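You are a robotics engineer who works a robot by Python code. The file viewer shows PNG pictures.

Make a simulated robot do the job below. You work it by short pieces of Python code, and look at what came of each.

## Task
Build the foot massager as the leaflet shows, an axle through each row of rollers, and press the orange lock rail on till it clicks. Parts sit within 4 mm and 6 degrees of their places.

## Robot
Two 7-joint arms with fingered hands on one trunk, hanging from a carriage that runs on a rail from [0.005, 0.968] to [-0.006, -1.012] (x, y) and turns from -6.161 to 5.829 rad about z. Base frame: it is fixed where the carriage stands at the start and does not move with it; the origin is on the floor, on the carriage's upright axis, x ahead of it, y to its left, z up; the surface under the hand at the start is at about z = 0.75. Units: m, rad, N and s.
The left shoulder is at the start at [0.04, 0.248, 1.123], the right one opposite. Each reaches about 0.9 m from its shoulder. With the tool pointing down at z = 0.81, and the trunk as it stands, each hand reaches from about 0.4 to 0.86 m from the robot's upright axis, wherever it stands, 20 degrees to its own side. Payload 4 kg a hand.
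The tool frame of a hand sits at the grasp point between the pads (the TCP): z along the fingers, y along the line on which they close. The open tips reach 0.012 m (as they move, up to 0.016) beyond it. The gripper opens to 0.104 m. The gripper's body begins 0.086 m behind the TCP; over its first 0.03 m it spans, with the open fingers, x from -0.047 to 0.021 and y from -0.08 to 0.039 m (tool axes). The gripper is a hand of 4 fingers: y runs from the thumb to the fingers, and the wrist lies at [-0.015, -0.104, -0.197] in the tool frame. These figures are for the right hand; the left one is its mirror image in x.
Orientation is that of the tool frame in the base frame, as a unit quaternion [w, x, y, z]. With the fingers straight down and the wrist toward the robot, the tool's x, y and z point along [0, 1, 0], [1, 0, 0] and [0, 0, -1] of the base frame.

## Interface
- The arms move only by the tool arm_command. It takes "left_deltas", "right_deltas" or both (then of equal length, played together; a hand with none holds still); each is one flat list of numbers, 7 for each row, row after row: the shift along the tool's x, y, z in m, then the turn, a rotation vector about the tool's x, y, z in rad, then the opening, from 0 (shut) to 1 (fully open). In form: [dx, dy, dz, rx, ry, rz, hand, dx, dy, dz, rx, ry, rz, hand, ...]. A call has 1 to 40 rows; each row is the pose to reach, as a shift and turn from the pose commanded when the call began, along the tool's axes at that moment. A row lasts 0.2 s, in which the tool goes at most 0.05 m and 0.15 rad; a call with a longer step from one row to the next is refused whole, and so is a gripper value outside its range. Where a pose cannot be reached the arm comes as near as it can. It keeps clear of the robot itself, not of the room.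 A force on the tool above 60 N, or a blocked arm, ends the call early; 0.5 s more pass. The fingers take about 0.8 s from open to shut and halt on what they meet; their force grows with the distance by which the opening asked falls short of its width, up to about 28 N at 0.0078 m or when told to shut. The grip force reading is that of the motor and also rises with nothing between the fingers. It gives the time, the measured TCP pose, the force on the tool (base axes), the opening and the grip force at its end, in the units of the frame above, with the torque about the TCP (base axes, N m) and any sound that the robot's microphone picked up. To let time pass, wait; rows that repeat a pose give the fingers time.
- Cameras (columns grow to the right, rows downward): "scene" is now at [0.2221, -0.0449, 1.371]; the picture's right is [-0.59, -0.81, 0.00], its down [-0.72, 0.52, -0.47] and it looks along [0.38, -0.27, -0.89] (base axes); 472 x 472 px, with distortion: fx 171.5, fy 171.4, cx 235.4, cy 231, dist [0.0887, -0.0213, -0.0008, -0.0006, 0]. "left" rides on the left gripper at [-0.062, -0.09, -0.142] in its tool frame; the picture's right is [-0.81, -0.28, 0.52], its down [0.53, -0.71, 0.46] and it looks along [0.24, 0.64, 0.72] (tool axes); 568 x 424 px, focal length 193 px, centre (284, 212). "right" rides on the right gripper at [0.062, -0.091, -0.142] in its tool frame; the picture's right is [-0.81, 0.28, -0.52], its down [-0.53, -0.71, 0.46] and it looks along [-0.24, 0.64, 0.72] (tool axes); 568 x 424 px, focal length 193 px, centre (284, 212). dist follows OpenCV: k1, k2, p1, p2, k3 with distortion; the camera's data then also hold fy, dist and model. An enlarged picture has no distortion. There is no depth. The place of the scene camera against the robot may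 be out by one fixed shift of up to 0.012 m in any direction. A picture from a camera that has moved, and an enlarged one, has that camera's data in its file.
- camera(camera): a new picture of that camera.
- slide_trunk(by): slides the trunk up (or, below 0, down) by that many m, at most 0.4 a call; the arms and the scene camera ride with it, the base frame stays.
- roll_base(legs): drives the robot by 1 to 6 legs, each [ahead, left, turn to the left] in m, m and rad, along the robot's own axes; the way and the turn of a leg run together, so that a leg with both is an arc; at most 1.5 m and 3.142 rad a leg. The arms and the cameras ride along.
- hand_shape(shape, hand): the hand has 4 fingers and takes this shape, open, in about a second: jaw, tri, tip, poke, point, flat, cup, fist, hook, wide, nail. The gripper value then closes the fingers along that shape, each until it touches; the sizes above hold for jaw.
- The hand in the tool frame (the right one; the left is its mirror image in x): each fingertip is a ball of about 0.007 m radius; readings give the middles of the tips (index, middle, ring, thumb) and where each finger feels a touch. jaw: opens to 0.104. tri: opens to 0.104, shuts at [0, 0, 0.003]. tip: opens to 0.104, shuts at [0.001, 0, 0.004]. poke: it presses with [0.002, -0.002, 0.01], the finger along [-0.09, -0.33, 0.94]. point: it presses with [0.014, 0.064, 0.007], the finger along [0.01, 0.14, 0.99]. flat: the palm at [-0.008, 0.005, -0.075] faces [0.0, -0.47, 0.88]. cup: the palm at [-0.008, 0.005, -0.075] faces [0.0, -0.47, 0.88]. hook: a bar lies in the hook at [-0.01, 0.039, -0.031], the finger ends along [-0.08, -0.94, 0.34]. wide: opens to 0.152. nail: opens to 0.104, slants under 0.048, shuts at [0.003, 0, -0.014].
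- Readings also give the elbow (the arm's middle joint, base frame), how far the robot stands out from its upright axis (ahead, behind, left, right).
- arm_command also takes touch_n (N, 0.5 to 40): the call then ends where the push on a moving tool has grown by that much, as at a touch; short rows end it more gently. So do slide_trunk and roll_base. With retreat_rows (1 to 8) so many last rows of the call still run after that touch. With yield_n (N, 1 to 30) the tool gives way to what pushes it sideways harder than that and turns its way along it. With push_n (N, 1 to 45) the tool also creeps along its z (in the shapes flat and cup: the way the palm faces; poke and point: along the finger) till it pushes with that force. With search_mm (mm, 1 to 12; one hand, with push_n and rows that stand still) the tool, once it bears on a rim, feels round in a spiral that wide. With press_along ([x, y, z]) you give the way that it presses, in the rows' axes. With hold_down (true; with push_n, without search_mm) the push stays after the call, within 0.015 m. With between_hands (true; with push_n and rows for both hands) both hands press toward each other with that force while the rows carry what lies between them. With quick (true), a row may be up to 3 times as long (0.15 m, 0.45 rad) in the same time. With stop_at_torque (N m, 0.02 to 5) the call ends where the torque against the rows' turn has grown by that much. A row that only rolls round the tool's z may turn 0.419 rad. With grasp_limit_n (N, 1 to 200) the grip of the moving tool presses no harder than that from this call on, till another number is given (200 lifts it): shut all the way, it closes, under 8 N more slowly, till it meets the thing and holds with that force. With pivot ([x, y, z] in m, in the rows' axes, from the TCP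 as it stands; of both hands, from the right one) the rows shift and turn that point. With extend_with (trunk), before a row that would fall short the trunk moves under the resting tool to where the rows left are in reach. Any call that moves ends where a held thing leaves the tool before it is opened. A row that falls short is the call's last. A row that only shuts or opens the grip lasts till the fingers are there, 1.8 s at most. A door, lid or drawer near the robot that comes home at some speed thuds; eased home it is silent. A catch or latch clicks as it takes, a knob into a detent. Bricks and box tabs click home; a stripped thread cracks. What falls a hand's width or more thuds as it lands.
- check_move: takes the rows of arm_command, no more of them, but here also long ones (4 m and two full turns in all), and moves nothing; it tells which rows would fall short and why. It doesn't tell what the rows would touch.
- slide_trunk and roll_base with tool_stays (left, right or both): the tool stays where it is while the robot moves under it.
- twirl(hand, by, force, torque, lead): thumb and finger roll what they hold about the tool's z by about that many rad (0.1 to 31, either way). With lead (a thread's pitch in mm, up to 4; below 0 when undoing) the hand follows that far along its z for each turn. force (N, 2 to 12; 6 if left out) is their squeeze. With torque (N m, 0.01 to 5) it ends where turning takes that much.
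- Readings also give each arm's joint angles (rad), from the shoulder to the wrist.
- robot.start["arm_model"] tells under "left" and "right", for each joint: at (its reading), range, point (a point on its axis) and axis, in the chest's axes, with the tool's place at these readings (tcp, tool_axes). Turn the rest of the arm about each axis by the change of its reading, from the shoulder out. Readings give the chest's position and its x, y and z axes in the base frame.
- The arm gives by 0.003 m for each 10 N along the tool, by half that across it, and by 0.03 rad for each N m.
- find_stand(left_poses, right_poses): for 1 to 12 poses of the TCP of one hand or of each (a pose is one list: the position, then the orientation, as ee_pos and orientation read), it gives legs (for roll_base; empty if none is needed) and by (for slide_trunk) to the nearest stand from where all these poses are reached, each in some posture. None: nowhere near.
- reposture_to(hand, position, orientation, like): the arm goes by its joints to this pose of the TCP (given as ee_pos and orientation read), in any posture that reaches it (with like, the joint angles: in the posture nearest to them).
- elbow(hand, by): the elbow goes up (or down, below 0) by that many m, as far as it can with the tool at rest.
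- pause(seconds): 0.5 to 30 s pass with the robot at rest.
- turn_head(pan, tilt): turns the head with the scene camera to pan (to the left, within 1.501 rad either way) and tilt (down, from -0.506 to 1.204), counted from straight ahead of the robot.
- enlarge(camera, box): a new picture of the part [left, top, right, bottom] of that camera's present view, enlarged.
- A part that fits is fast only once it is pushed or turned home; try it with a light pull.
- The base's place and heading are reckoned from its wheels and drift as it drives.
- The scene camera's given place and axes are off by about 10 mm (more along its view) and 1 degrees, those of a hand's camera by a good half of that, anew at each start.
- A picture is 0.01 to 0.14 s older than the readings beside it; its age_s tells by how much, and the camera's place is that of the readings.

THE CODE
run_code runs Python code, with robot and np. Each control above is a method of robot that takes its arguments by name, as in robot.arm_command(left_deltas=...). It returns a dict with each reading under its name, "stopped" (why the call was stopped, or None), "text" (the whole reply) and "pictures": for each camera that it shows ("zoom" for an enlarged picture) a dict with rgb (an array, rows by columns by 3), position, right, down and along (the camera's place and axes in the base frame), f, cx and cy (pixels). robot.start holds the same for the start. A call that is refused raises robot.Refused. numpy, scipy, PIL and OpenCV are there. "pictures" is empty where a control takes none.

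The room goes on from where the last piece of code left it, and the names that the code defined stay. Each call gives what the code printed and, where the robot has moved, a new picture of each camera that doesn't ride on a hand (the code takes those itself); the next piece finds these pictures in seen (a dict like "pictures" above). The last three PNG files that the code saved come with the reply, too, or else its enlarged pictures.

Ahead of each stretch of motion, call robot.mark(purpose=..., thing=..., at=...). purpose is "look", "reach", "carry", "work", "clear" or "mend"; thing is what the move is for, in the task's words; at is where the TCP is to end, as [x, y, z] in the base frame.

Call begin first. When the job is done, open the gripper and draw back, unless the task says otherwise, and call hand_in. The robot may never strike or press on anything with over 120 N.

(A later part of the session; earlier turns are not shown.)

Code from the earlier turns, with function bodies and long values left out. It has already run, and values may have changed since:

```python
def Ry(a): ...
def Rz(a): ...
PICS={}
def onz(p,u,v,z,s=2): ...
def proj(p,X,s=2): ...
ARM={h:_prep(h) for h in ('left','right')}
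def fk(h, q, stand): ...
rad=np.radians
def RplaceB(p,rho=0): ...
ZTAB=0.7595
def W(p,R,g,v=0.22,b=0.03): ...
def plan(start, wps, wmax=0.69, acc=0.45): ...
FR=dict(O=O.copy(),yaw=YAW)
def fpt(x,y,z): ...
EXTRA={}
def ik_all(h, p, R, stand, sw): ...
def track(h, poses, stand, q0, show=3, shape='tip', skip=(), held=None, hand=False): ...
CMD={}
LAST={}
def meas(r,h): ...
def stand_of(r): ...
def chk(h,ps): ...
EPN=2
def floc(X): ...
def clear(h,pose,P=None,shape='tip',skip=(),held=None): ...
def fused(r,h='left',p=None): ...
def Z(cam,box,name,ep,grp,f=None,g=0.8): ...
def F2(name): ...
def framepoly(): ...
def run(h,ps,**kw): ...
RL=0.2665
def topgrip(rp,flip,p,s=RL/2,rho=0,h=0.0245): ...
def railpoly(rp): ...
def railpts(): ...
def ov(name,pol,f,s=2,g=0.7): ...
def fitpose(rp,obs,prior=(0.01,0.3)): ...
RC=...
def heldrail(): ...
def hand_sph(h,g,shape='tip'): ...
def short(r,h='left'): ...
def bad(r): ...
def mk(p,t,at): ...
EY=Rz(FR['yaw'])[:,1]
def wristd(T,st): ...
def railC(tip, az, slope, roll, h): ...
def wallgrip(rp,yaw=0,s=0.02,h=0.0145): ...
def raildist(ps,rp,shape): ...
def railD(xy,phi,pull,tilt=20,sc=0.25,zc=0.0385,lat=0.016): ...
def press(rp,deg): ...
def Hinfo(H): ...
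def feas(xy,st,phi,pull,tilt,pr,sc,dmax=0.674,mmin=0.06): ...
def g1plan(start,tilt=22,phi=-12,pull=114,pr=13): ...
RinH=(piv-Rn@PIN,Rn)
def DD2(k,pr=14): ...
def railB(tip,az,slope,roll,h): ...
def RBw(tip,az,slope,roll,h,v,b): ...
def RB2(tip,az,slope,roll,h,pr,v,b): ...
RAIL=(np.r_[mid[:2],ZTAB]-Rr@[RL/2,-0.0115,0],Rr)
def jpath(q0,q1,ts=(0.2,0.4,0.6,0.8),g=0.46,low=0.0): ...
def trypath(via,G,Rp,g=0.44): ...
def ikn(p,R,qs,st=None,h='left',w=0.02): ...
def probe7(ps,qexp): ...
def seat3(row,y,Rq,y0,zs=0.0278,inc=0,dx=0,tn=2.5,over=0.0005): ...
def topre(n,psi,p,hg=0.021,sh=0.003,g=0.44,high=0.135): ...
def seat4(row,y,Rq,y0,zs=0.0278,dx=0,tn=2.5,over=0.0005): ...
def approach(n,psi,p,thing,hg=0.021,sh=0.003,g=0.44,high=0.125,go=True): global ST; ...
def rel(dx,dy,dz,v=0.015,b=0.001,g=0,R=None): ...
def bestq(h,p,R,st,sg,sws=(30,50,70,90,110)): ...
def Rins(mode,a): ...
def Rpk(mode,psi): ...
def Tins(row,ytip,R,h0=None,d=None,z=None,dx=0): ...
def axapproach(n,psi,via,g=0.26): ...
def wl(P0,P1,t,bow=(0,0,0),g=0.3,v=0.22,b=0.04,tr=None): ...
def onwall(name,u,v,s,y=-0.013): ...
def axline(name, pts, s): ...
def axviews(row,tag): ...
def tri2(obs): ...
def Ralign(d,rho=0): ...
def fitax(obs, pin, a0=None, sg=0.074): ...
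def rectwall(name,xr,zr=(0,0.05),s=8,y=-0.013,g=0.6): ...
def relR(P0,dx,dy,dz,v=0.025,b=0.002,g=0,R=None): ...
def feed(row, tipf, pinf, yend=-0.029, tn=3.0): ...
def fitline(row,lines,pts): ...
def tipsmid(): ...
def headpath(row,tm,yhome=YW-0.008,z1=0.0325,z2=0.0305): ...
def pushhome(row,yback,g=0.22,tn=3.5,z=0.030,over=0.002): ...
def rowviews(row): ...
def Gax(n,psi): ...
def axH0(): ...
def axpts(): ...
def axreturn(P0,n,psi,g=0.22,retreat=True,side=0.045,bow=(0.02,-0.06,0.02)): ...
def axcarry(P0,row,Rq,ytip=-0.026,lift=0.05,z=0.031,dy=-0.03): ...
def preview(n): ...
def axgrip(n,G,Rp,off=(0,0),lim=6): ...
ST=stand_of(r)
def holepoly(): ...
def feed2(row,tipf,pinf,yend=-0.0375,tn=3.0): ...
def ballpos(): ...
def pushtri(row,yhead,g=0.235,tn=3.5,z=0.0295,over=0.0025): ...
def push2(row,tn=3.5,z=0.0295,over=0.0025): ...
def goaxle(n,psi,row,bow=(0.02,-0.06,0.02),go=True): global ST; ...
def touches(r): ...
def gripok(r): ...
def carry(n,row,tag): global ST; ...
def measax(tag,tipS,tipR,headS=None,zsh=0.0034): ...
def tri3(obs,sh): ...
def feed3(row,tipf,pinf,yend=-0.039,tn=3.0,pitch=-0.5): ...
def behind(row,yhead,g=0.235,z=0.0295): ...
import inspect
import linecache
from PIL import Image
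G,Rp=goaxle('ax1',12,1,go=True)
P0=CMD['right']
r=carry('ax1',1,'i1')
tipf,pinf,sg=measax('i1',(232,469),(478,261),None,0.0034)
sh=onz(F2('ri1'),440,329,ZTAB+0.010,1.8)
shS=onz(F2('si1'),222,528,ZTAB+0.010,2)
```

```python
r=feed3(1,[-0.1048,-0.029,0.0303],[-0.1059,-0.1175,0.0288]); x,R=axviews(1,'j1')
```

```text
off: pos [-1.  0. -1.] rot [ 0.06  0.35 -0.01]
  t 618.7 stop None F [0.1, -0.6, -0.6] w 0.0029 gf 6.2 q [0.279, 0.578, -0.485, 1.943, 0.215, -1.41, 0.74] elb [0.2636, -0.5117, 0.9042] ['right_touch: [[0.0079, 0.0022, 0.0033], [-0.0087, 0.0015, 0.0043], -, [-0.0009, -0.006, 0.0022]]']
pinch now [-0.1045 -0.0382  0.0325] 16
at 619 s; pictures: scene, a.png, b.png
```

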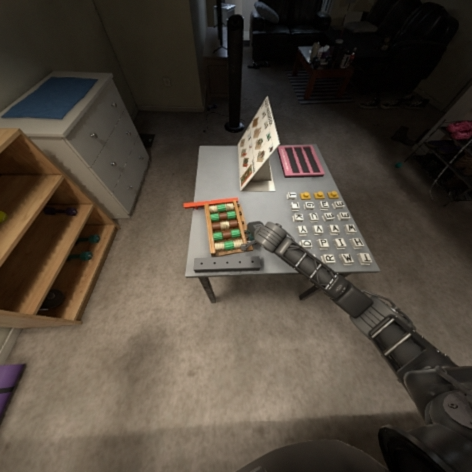

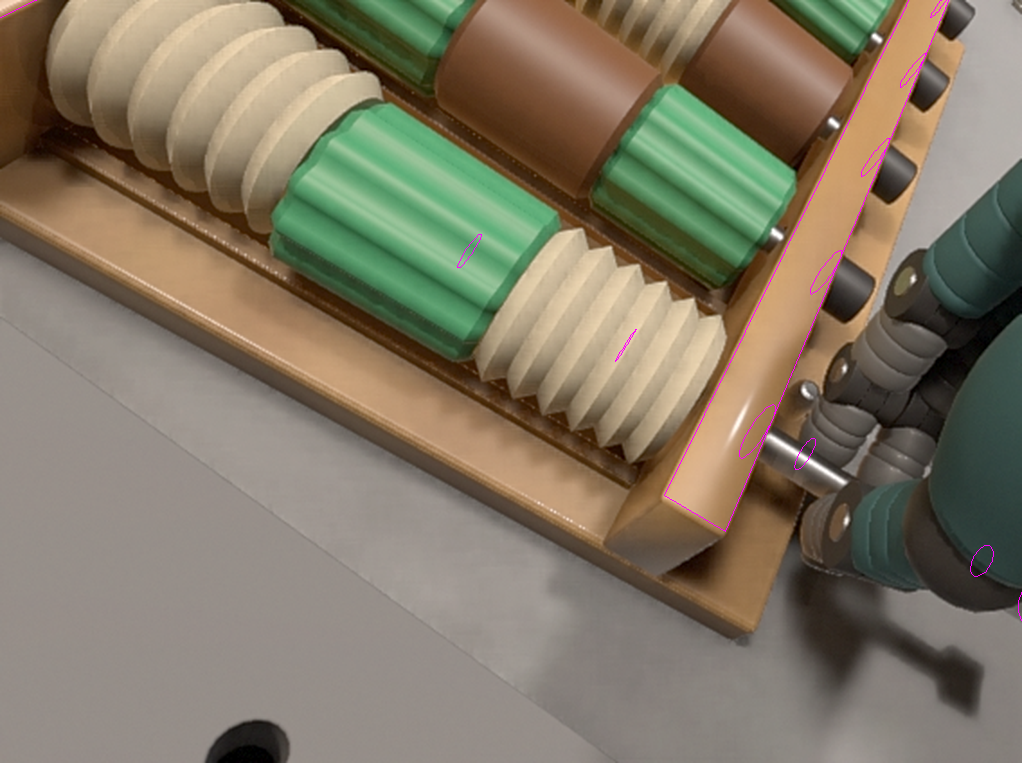

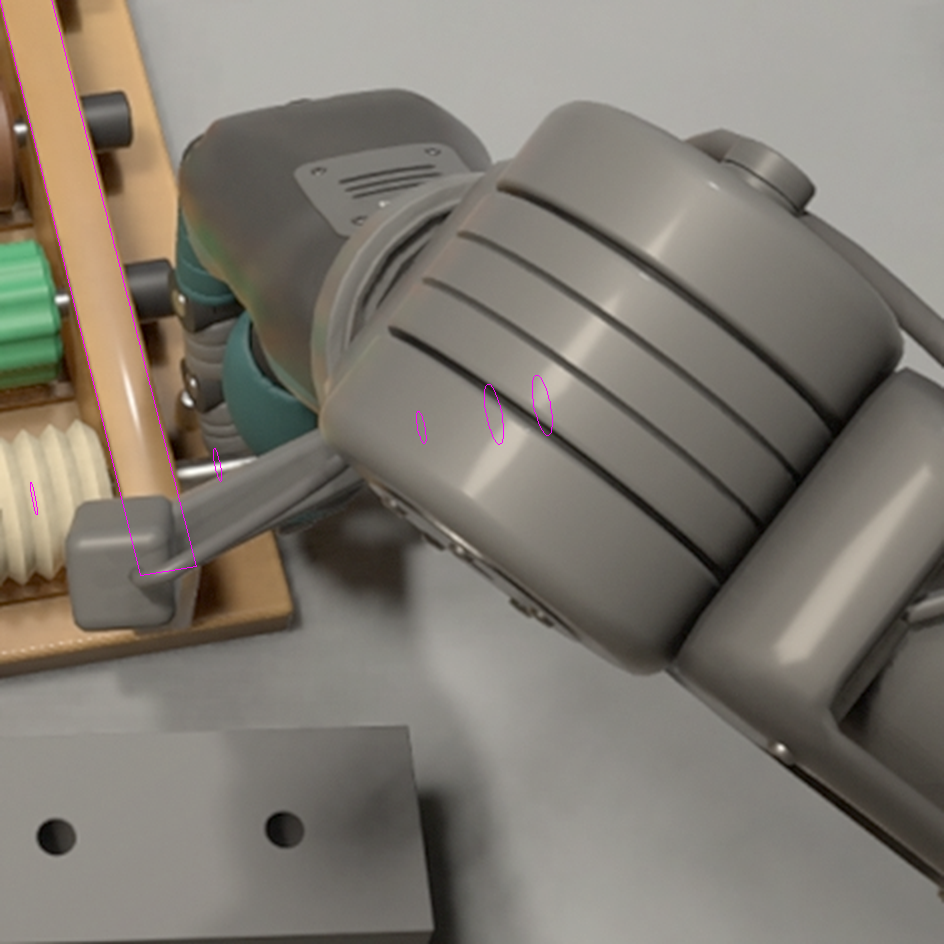

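```python
r=behind(1,-0.0382-sg-0.002)
if r['right_width']<0.004 and not bad(r) and not touches(r): r=push2(1)
rowviews(1)
```

```text
off: pos [-0.2  0.  -1.3] rot [-0.09  0.07 -0.03]
  t 622.4 stop None F [0.0, 0.2, -0.1] w 0.0 gf 8.2 q [0.105, 0.785, -0.295, 1.991, 0.394, -1.258, 0.696] elb [0.2316, -0.5827, 0.9332] []
ball [-0.1028 -0.122   0.0289]
  off: pos [ 0.9 -1.5 -1.3] rot [-0.09  0.08 -0.11]
  t 626.6 stop None F [-0.4, -3.0, -0.2] w 0.0 gf 8.0 q [0.248, 0.59, -0.469, 1.967, 0.215, -1.396, 0.764] elb [0.2532, -0.5199, 0.9041] ['right_touch: [[0.0095, 0.0022, 0.0006], -, -, -]']
ball [-0.103  -0.0322  0.0294]
at 627 s; pictures: scene, a.png, b.png
```

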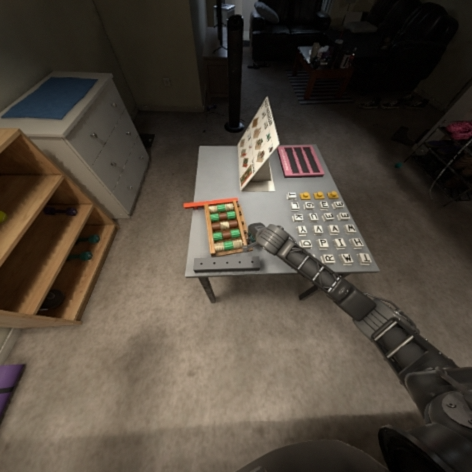

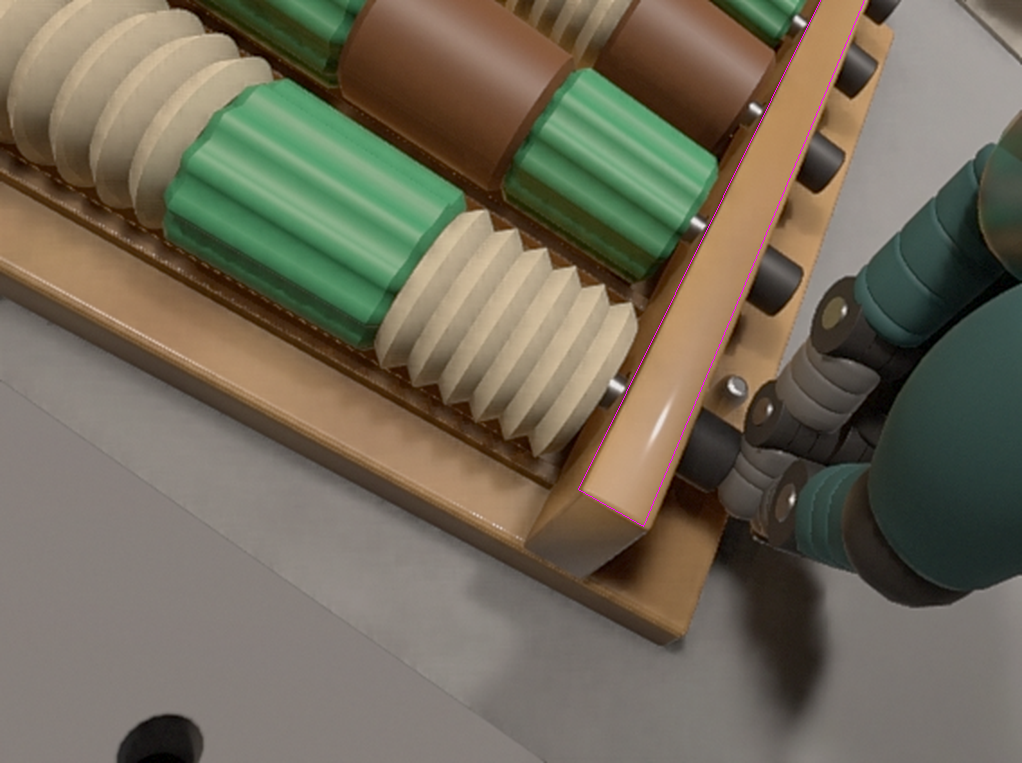

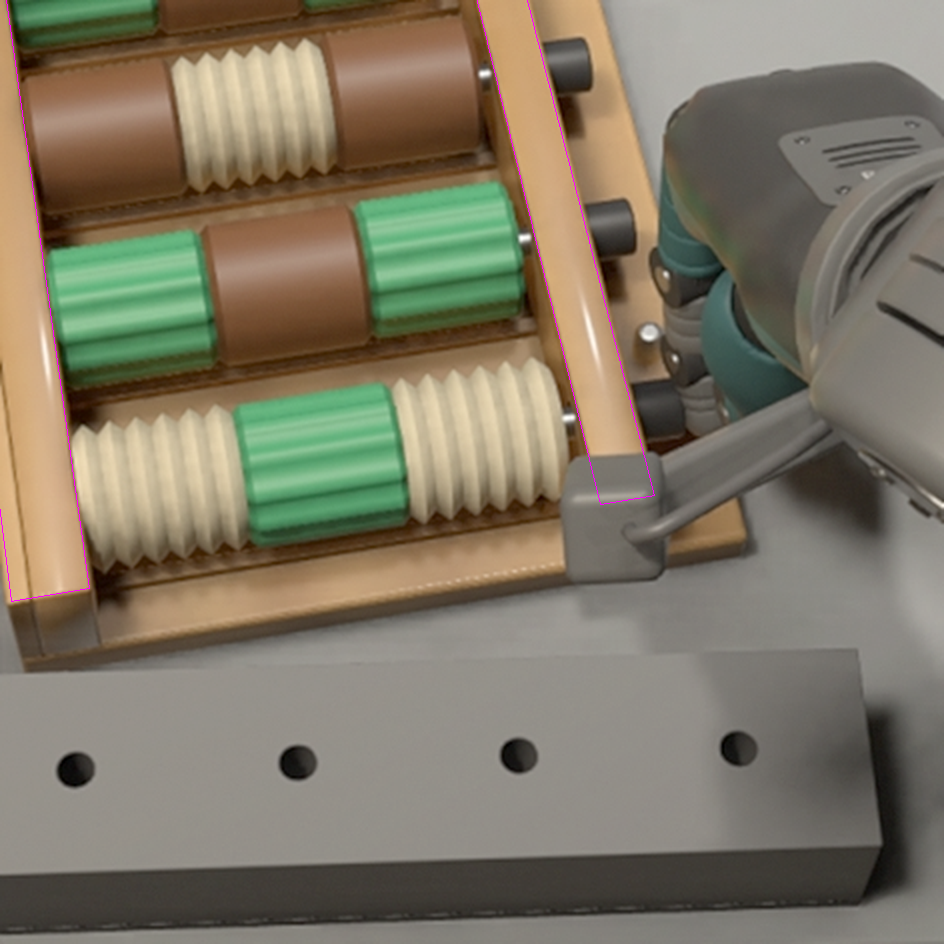

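```python
print('RAIL',RAIL,'\nRC',RC,'\nEXTRA',EXTRA,'\nRinH',RinH,'\nFR',FR,'\nST',ST)
sc=robot.camera(camera='scene')['pictures']['scene']
Z('scene',[180,180,250,250],'rl',EPN,'rl'); ov('rl',railpoly(RAIL)+framepoly(),'a.png',2)
```

```text
RAIL (array([0.8007, 0.0878, 0.7515]), array([[ 0.1345,  0.9909,  0.    ],
       [-0.9909,  0.1345, -0.    ],
       [-0.    ,  0.    ,  1.    ]])) 
RC {'NL': (0, 0, 0.0318), 'NR': (0, -0.023, 0.0318), 'FL': (0.2665, 0, 0.0318), 'FR': (0.2665, -0.023, 0.0318), 'Nb': (0, -0.004, 0), 'Fb': (0.2665, -0.004, 0), 'NLb': (0, 0, 0), 'FLb': (0.2665, 0, 0), 'B1': (0.0555, -0.02, 0), 'B2': (0.211, -0.02, 0), 'PN': (0, -0.023, 0.0318), 'PF': (0.2665, -0.023, 0.0318), 'PFi': (0.2665, -0.023, 0.029), 'CF': (0.2665, -0.004, 0.029), 'H1': (0.0555, -0.012, 0), 'H2': (0.211, -0.012, 0)} 
EXTRA {'3M': <function placed.<locals>.<lambda> at 0x7f7b7a10b420>, '5L': <function placed.<locals>.<lambda> at 0x7f7b7a0eed40>, '1L': <function placed.<locals>.<lambda> at 0x7f7b7a0ee020>, '5R': <function placed.<locals>.<lambda> at 0x7f7b7ac14860>, '1R': <function placed.<locals>.<lambda> at 0x7f7b7a0ed8a0>, '1M': <function placed.<locals>.<lambda> at 0x7f7b7a0ee0c0>, '4R': <function placed.<locals>.<lambda> at 0x7f7b7a0c1580>, '5M': <function placed.<locals>.<lambda> at 0x7f7b7a0c2e80>, '4L': <function placed.<locals>.<lambda> at 0x7f7b7a0f82c0>, 'rail': <function <lambda> at 0x7f7b7a0f9080>, '2R': <function placed.<locals>.<lambda> at 0x7f7b7a0779c0>, '2L': <function placed.<locals>.<lambda> at 0x7f7b79f50ea0>, '3L': <function placed.<locals>.<lambda> at 0x7f7b79f51e40>, '4M': <function placed.<locals>.<lambda> at 0x7f7b7a109580>, '2M': <function placed.<locals>.<lambda> at 0x7f7b7a0c1080>, '3R': <function placed.<locals>.<lambda> at 0x7f7b7a0c3a60>} 
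RinH (array([ 0.0155, -0.0012, -0.0124]), array([[-0.1565, -0.0323, -0.9871],
       [ 0.114 ,  0.9922, -0.0505],
       [ 0.9811, -0.1204, -0.1516]])) 
FR {'O': array([ 0.6767, -0.169 ,  0.7934]), 'yaw': np.float64(0.14344194202396363)} 
ST (-0.1621, np.float64(0.3068876388102112), 1.1662)
at 627 s; pictures: a.png
```

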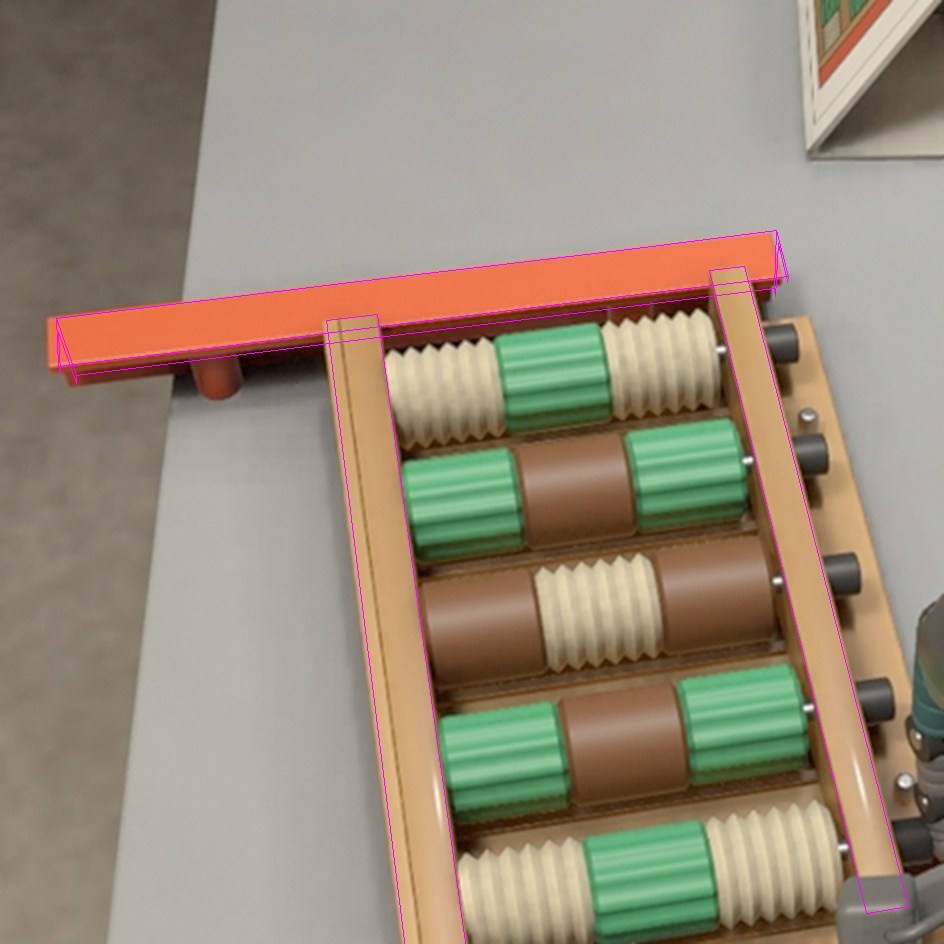

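```python
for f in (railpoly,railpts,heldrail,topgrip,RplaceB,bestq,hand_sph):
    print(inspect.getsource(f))
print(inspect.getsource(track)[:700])
Z('scene',[228,90,300,195],'lf',EPN,'lf','b.png')
print([k for k in PICS.keys()][:60])
```

```text
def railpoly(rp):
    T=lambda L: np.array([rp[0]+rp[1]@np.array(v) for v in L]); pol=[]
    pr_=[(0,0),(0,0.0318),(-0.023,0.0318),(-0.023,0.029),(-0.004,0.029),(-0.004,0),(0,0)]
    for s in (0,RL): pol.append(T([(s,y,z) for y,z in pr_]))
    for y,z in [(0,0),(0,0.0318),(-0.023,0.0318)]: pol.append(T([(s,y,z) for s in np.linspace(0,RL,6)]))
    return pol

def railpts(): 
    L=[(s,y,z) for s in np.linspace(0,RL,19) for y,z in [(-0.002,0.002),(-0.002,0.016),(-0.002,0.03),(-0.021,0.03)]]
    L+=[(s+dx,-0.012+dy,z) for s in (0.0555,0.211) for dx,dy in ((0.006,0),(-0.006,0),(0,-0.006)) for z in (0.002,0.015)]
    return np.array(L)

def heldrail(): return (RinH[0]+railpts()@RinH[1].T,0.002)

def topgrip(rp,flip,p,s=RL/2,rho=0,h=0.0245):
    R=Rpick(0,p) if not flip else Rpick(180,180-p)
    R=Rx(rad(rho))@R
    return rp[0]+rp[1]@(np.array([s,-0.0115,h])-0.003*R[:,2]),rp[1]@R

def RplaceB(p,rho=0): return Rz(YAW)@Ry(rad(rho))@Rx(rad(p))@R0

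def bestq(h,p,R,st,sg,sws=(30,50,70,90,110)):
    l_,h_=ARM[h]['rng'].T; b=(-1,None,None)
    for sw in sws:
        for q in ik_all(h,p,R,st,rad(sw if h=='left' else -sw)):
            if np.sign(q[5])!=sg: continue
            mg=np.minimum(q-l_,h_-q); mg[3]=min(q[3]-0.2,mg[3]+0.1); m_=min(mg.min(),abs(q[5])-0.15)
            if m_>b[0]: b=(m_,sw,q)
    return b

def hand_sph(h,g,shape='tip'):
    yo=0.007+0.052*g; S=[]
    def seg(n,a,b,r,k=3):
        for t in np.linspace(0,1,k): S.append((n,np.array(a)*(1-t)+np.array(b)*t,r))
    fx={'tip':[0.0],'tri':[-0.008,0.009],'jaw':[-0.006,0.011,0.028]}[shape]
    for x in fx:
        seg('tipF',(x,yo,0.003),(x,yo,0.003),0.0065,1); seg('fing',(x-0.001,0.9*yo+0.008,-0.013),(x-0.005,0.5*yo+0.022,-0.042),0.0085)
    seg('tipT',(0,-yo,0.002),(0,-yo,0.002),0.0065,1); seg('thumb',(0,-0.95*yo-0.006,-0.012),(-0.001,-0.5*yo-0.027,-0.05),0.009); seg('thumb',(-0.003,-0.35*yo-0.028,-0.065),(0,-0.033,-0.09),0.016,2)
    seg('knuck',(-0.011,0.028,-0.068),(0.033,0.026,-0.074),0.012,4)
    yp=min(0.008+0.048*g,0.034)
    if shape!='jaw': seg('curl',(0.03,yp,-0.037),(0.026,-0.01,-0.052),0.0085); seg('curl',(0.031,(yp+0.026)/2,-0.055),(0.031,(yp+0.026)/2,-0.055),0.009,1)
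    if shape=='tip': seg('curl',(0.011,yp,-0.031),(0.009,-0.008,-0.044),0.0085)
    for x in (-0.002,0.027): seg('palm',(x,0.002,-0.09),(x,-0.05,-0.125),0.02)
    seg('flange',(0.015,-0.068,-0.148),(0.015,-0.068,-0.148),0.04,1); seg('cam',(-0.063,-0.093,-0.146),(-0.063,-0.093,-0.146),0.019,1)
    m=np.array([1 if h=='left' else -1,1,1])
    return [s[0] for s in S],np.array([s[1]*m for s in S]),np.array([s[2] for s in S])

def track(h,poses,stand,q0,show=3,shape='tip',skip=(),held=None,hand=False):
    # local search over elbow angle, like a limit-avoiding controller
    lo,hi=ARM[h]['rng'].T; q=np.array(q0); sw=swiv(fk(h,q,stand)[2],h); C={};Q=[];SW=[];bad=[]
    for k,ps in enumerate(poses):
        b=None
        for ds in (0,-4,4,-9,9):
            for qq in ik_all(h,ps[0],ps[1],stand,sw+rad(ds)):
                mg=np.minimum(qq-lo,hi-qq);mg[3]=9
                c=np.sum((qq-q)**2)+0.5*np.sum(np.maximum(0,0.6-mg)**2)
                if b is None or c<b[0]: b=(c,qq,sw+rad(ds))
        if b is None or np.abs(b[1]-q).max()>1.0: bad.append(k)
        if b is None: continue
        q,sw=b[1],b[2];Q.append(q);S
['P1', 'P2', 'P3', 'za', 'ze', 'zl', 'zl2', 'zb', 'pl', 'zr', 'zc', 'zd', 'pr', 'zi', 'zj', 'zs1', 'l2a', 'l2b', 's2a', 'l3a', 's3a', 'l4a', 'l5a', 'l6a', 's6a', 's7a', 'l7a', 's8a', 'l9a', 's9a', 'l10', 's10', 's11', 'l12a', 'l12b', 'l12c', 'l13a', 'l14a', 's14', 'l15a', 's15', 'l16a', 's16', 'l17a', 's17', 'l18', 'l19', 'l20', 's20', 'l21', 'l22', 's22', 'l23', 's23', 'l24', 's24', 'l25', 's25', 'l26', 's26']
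at 627 s; pictures: b.png
```

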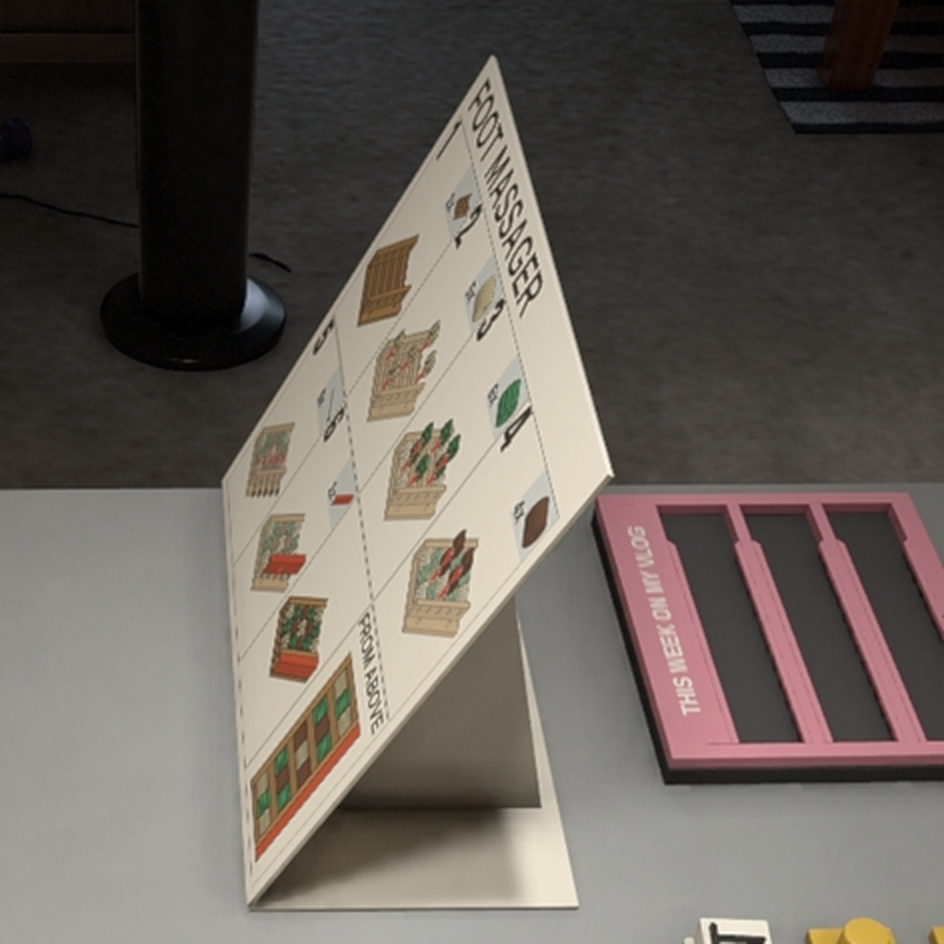

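```python
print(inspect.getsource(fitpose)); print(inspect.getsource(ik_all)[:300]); print({h:np.round(ARM[h]['rng'],2).tolist() for h in ARM})
zt=ZTAB+0.0318
for n,uv in dict(NL=(48,318),NR=(51,370),FL=(775,231),FR=(779,281)).items(): print(n,np.round(onz(F2('rl'),*uv,zt,2),4),floc(onz(F2('rl'),*uv,zt,2)))
def railgrip(rp,t=12,s=RL/2,rho=0,dz=-0.0005):
    c,s_=np.cos(rad(t)),np.sin(rad(t)); y=np.array([0,c,-s_]); z=np.array([0,-s_,-c]); R=np.c_[np.cross(y,z),y,z]; R=R@Ry(rad(rho))
    th=np.array([s,-0.023-0.0068*c,0.0318+0.0068*s_+dz]); L=(0.0068-th[1])/c; mid=th+y*L/2
    return rp[0]+rp[1]@(mid-R@np.array([0,-0.001,0.003])),rp[1]@R
def railfin(dz=0,dx=0,dy=0): return fpt(RL/2+dx,-0.038+dy,0.010+dz),Rz(FR['yaw']+np.pi)
Pk=railgrip(RAIL); Pl=railgrip(railfin(0.006)); print(Pk,Pl)
Rpr=railgrip(railfin(),0)[1]
poses=[Pk,(Pk[0]+[0,0,0.06],Pk[1]),Pl,(fpt(-0.078,-0.027,0.05),Rpr),(fpt(0.078,-0.027,0.05),Rpr)]
out=[]
for h,hs,ys in (('left',(-0.3,-0.6,-0.9,-1.2),(-0.163,0,0.15)),('right',(0.3,0.6,0.9,1.2),(-0.163,0,0.15,0.3))):
    for hd in hs:
        for y in ys:
            for cz in (1.166,1.25):
                for sg_ in (-1,1):
                    m=[bestq(h,p,R,(y,hd,cz),sg_)[0] for p,R in poses]
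                    if min(m)>0.1: out.append((round(min(m),2),h,y,hd,cz,sg_,np.round(m,2).tolist()))
for o in sorted(out,reverse=True): print(o)
```

```text
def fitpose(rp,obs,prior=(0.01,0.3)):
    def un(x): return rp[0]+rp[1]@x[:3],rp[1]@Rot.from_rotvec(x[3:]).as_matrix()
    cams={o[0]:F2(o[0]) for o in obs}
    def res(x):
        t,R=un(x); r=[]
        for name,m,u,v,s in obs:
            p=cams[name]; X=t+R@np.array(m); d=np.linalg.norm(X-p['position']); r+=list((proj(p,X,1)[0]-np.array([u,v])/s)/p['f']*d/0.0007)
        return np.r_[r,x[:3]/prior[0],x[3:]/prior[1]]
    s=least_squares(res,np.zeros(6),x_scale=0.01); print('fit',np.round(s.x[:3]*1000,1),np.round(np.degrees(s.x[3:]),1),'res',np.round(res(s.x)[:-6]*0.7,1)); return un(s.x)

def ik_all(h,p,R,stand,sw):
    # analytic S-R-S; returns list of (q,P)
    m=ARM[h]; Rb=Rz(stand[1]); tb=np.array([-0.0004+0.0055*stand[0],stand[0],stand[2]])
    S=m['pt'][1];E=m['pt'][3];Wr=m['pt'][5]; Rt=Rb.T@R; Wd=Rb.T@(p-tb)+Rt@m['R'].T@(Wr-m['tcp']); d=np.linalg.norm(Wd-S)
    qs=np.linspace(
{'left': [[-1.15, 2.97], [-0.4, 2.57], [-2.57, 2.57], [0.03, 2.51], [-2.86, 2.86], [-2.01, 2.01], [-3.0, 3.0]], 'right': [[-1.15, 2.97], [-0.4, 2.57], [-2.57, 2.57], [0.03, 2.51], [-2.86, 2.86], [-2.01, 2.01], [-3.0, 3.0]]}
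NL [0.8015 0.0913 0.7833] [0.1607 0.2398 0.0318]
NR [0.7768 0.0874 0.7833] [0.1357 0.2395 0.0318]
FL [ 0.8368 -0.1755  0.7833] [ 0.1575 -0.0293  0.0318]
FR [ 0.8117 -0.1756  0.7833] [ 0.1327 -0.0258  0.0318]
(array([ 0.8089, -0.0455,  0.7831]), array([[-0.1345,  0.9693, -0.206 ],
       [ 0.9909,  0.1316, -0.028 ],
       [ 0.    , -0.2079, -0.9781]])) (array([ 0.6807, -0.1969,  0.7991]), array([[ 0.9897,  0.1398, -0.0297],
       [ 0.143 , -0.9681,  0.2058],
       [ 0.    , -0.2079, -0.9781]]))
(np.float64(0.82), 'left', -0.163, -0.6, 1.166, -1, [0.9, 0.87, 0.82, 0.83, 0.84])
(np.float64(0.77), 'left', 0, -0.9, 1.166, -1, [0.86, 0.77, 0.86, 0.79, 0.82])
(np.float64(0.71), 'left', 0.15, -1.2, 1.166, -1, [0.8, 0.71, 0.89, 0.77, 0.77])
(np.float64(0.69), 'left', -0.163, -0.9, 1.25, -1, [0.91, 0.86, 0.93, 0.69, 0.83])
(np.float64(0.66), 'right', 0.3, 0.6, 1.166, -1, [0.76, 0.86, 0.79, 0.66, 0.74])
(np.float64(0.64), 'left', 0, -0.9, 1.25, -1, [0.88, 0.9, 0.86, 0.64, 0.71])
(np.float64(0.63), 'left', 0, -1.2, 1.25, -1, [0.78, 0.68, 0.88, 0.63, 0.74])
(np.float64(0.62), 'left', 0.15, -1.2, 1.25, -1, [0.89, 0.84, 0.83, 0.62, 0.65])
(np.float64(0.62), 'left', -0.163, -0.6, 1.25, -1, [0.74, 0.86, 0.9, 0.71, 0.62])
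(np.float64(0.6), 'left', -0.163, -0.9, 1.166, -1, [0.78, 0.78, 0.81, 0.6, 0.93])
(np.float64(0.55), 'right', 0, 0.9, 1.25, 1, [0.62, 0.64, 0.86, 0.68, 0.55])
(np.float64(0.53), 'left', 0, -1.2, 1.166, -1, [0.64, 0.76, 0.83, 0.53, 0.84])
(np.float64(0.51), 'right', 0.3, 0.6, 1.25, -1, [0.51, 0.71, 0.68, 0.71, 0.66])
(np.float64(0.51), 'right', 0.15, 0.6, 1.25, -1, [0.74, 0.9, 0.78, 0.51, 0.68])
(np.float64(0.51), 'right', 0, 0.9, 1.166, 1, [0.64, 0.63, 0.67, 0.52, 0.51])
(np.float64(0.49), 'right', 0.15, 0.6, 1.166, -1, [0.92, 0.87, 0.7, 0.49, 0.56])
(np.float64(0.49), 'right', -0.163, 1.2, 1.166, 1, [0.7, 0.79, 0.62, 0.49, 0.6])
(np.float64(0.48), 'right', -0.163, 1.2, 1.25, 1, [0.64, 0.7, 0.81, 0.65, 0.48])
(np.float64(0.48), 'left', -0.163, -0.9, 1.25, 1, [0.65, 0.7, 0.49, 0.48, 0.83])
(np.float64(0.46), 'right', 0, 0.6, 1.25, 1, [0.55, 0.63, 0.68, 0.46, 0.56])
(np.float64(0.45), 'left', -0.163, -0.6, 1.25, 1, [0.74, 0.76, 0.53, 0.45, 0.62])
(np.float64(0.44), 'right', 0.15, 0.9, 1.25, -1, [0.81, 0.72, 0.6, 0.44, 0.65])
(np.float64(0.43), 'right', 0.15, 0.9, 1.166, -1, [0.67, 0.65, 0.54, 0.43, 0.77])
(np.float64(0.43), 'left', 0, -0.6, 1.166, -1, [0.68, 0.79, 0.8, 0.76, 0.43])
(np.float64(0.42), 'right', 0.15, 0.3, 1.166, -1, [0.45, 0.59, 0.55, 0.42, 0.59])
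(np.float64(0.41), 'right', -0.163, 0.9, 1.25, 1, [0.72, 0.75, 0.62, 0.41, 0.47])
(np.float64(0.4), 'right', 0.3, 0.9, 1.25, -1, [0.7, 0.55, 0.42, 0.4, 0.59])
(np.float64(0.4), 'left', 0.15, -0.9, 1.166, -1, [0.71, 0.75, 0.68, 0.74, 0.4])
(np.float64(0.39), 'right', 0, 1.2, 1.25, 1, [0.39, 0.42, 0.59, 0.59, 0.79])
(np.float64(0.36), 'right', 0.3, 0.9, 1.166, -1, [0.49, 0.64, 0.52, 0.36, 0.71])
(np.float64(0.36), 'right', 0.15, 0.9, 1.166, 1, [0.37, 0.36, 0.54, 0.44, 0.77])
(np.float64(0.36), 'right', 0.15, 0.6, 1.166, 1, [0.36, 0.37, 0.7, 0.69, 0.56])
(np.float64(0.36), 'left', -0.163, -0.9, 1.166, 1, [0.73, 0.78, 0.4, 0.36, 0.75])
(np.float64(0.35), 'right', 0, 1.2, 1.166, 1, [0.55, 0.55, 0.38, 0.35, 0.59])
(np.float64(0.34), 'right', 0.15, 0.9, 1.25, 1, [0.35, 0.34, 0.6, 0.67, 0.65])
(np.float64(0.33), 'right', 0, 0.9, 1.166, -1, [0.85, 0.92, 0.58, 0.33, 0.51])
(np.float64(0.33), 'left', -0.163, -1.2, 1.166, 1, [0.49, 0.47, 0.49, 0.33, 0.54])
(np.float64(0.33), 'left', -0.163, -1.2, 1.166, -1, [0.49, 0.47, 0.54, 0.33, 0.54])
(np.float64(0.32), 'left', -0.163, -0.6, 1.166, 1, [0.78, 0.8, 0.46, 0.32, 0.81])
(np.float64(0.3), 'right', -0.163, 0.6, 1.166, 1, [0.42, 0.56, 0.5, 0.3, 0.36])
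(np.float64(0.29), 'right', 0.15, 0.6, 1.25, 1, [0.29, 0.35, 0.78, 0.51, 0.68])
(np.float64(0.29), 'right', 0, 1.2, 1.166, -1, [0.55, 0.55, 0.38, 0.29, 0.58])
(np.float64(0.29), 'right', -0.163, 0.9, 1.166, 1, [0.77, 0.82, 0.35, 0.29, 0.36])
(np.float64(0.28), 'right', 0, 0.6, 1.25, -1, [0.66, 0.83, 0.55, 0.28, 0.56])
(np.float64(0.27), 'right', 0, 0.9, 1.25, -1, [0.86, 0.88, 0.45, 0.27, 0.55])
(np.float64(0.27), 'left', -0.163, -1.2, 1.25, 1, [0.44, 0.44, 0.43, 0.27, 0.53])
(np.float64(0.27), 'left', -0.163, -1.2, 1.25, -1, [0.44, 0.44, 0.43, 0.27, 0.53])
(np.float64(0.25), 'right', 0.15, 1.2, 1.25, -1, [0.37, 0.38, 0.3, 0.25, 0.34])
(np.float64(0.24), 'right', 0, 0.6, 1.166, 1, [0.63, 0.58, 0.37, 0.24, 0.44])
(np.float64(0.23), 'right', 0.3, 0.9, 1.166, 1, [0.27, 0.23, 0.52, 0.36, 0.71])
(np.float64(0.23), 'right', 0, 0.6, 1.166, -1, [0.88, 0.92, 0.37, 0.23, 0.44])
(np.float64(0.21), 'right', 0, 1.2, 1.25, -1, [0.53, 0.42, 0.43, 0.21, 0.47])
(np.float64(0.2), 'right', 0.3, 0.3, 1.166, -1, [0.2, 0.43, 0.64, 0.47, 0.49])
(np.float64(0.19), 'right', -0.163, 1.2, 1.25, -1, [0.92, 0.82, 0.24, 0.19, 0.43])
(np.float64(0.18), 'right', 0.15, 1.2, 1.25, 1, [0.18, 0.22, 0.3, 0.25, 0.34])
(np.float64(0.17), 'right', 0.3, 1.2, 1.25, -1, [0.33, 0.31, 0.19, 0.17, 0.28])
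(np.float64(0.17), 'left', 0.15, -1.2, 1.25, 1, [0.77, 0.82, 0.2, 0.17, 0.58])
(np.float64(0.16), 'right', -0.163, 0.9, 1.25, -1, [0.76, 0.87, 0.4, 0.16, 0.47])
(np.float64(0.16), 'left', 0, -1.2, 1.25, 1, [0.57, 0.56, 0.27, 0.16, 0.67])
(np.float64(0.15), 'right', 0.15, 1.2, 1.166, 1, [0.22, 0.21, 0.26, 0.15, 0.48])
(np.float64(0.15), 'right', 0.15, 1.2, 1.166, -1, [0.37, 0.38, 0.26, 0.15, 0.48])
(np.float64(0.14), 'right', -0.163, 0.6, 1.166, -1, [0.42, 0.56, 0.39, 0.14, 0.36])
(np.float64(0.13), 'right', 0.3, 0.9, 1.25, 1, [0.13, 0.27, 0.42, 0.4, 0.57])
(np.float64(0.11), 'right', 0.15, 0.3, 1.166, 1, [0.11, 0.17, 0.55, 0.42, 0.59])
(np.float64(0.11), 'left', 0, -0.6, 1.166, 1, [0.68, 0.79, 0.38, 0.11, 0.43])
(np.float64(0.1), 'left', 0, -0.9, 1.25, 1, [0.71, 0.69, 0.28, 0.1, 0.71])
at 627 s; pictures: none, as the robot has not moved
```

```python
r=LAST['r']; print(r['left_joint angles'],CMD['left'][0],np.round(CMD['left'][1],2),CMD['left'][2]); print(meas(r,'left')[0])
P0=CMD['right']
psR=plan(P0,[W(P0[0]-EY*0.012+[0,0,0.004],P0[1],0,0.08,0.006),W(P0[0]-EY*0.045+[0,0,0.05],P0[1],0.1,0.2,0.03),W([0.54,-0.33,0.93],P0[1],0.3,0.22)])
print(len(psR),chk('right',psR).split('\n')[0]); qR,s=track('right',psR,ST,r['right_joint angles'],hand=True,shape='tri',show=5); print(s)
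for hd in np.linspace(ST[1],-0.6,7):
    o=[]
    for h,q in (('right',qR),('left',r['left_joint angles'])):
        x,R,P,A=fk(h,q,(ST[0],hd,ST[2])); c=clear(h,(x,R,1.0),P,'tri'); o+=[h,np.round(x,3),np.round(P[3],2),min(c.values()) if c else None]
    print(round(hd,2),*o)
for k in sorted(linecache.cache,key=lambda s:(len(s),s)):
    if k.startswith('code') and 'roll_base' in ''.join(linecache.cache[k][2]): last=k
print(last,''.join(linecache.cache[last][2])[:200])
ks=[k for k in sorted(linecache.cache,key=lambda s:(len(s),s)) if k.startswith('code') and 'robot.roll_base' in ''.join(linecache.cache[k][2])]; print(ks); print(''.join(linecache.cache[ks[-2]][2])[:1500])
```

```text
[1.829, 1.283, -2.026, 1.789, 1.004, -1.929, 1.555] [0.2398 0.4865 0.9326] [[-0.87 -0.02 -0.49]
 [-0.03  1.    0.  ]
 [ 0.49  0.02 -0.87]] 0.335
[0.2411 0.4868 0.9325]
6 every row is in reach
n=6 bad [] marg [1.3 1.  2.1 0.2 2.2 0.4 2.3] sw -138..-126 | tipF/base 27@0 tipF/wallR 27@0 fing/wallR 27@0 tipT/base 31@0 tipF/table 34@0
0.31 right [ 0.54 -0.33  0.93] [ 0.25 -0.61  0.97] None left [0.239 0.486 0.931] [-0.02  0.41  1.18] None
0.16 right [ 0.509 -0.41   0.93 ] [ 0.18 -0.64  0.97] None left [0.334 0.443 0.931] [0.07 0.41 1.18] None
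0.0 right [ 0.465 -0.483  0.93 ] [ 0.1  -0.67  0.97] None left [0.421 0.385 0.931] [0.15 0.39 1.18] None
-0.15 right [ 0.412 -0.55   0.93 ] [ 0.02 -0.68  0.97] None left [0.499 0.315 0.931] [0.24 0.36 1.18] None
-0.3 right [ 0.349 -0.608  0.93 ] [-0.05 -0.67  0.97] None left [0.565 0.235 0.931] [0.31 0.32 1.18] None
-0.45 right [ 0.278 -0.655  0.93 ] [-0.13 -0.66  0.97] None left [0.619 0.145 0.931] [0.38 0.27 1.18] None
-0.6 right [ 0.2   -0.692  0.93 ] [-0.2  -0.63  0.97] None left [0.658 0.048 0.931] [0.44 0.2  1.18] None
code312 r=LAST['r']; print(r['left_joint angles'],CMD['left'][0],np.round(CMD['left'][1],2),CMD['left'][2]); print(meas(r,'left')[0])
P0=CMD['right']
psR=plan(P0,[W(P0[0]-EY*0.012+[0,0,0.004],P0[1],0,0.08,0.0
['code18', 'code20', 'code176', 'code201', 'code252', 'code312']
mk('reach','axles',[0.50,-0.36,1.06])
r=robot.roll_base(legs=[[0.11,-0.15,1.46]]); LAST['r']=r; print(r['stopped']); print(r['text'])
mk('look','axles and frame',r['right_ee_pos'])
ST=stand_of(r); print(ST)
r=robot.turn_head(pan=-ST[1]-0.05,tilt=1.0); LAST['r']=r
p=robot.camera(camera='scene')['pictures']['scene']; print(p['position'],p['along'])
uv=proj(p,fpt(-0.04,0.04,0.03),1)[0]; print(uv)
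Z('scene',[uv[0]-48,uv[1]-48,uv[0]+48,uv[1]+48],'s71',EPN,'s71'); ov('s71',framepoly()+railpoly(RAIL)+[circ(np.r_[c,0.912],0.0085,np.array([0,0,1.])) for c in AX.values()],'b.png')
at 627 s; pictures: scene
```

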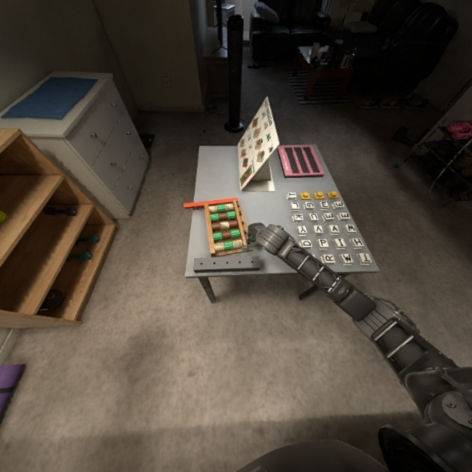

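```python
p=robot.start['pictures']['scene']; im=p['rgb'].copy()
import cv2
pts=[[0.2,-0.692,0.93],[0.35,-0.61,0.93],[-0.2,-0.63,0.97],[0.0,-0.67,0.97],[0.2,-0.69,0.0],[-0.2,-0.63,0.0]]
im=cv2.resize((255*(im/255.)**0.6).astype(np.uint8),None,fx=2,fy=2,interpolation=cv2.INTER_CUBIC)
for X in pts:
    uv=proj(p,np.array(X),1)[0]*2; print(X,uv); cv2.circle(im,(int(uv[0]),int(uv[1])),6,(255,0,255),1)
Image.fromarray(im).save('a.png')
print(robot.start['right_ee_pos'],robot.start['right_elbow'] if 'right_elbow' in robot.start else [k for k in robot.start])
```

```text
[0.2, -0.692, 0.93] [822.1048 387.0124]
[0.35, -0.61, 0.93] [701.0688 354.0441]
[-0.2, -0.63, 0.97] [1148.9045  635.8394]
[0.0, -0.67, 0.97] [1009.7006  479.9871]
[0.2, -0.69, 0.0] [606.0017 542.6387]
[-0.2, -0.63, 0.0] [683.9206 650.2448]
[0.4328, -0.3656, 1.0124] [0.0195, -0.5489, 1.2473]
at 627 s; pictures: a.png
```

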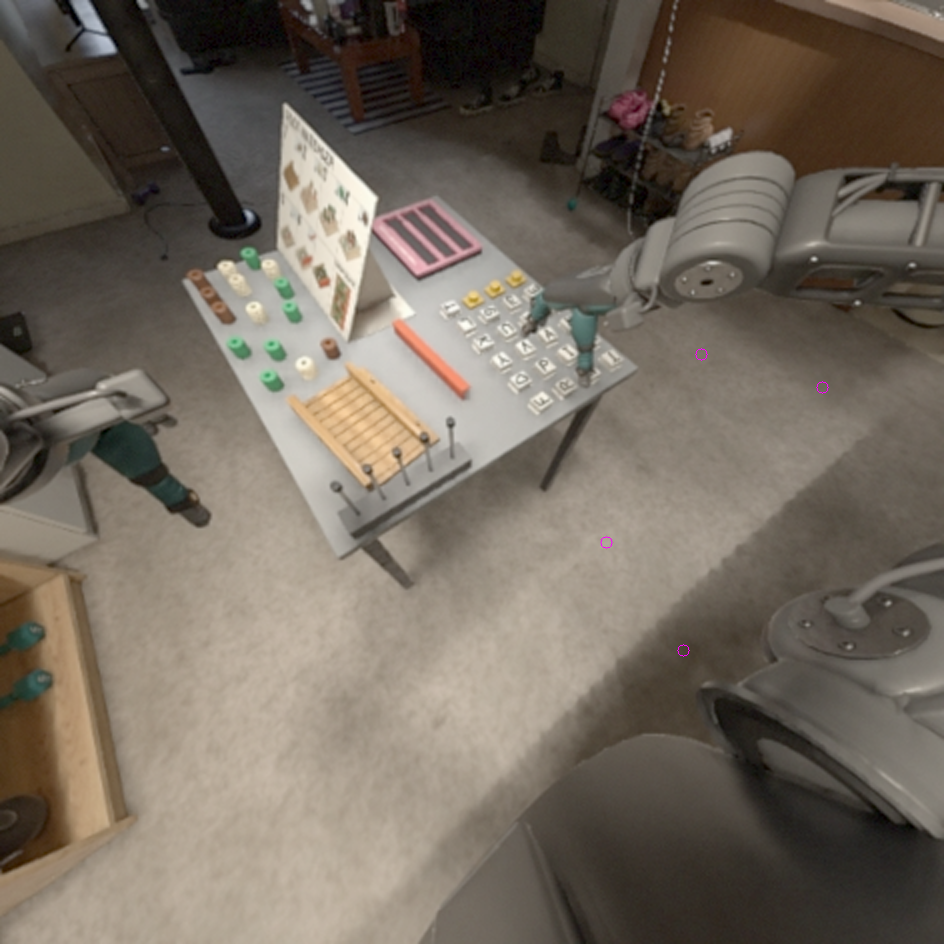

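```python
mk('clear','axle',psR[-1][0]); r=run('right',psR); short(r,'right')
assert not bad(r)
mk('reach','orange lock rail',[0.658,0.048,0.931])
r=robot.roll_base(legs=[[0,0,-0.907]]); LAST['r']=r; print(r['stopped']); ST=stand_of(r); print(ST, r['left_ee_pos'], r['left_joint angles'])
for h in ('left','right'):
    x,R,_=fused(r,h); CMD[h]=(x,R,CMD[h][2])
p=robot.camera(camera='scene')['pictures']['scene']; print(p['position'],p['along'])
uv=proj(p,fpt(0.03,0.07,0.03),1)[0]; print(uv)
Z('scene',[uv[0]-60,uv[1]-60,uv[0]+60,uv[1]+60],'t1',EPN,'t1'); ov('t1',framepoly()+railpoly(RAIL),'b.png')
Z('left',[0,0,568,424],'t1l',EPN,'t1l'); ov('t1l',framepoly()+railpoly(RAIL),'a.png',1.8)
```

```text
off: pos [-0.2 -1.5 -1.1] rot [ 0.    0.   -0.03]
  t 628.2 stop None F [-0.5, 0.0, -0.6] w 0.031 gf 0.1 q [0.133, 0.88, -0.054, 2.314, 0.62, -1.618, 0.707] elb [0.2422, -0.6058, 0.9636] []
None
(-0.162, np.float64(-0.6151579276375414), 1.1662) [0.6617, 0.0371, 0.9334] [1.829, 1.283, -2.025, 1.789, 1.004, -1.93, 1.555]
[ 0.1778 -0.3234  1.4214] [ 0.3048 -0.445  -0.842 ]
[ 63.6732 310.0178]
at 631 s; pictures: scene, b.png, a.png
```

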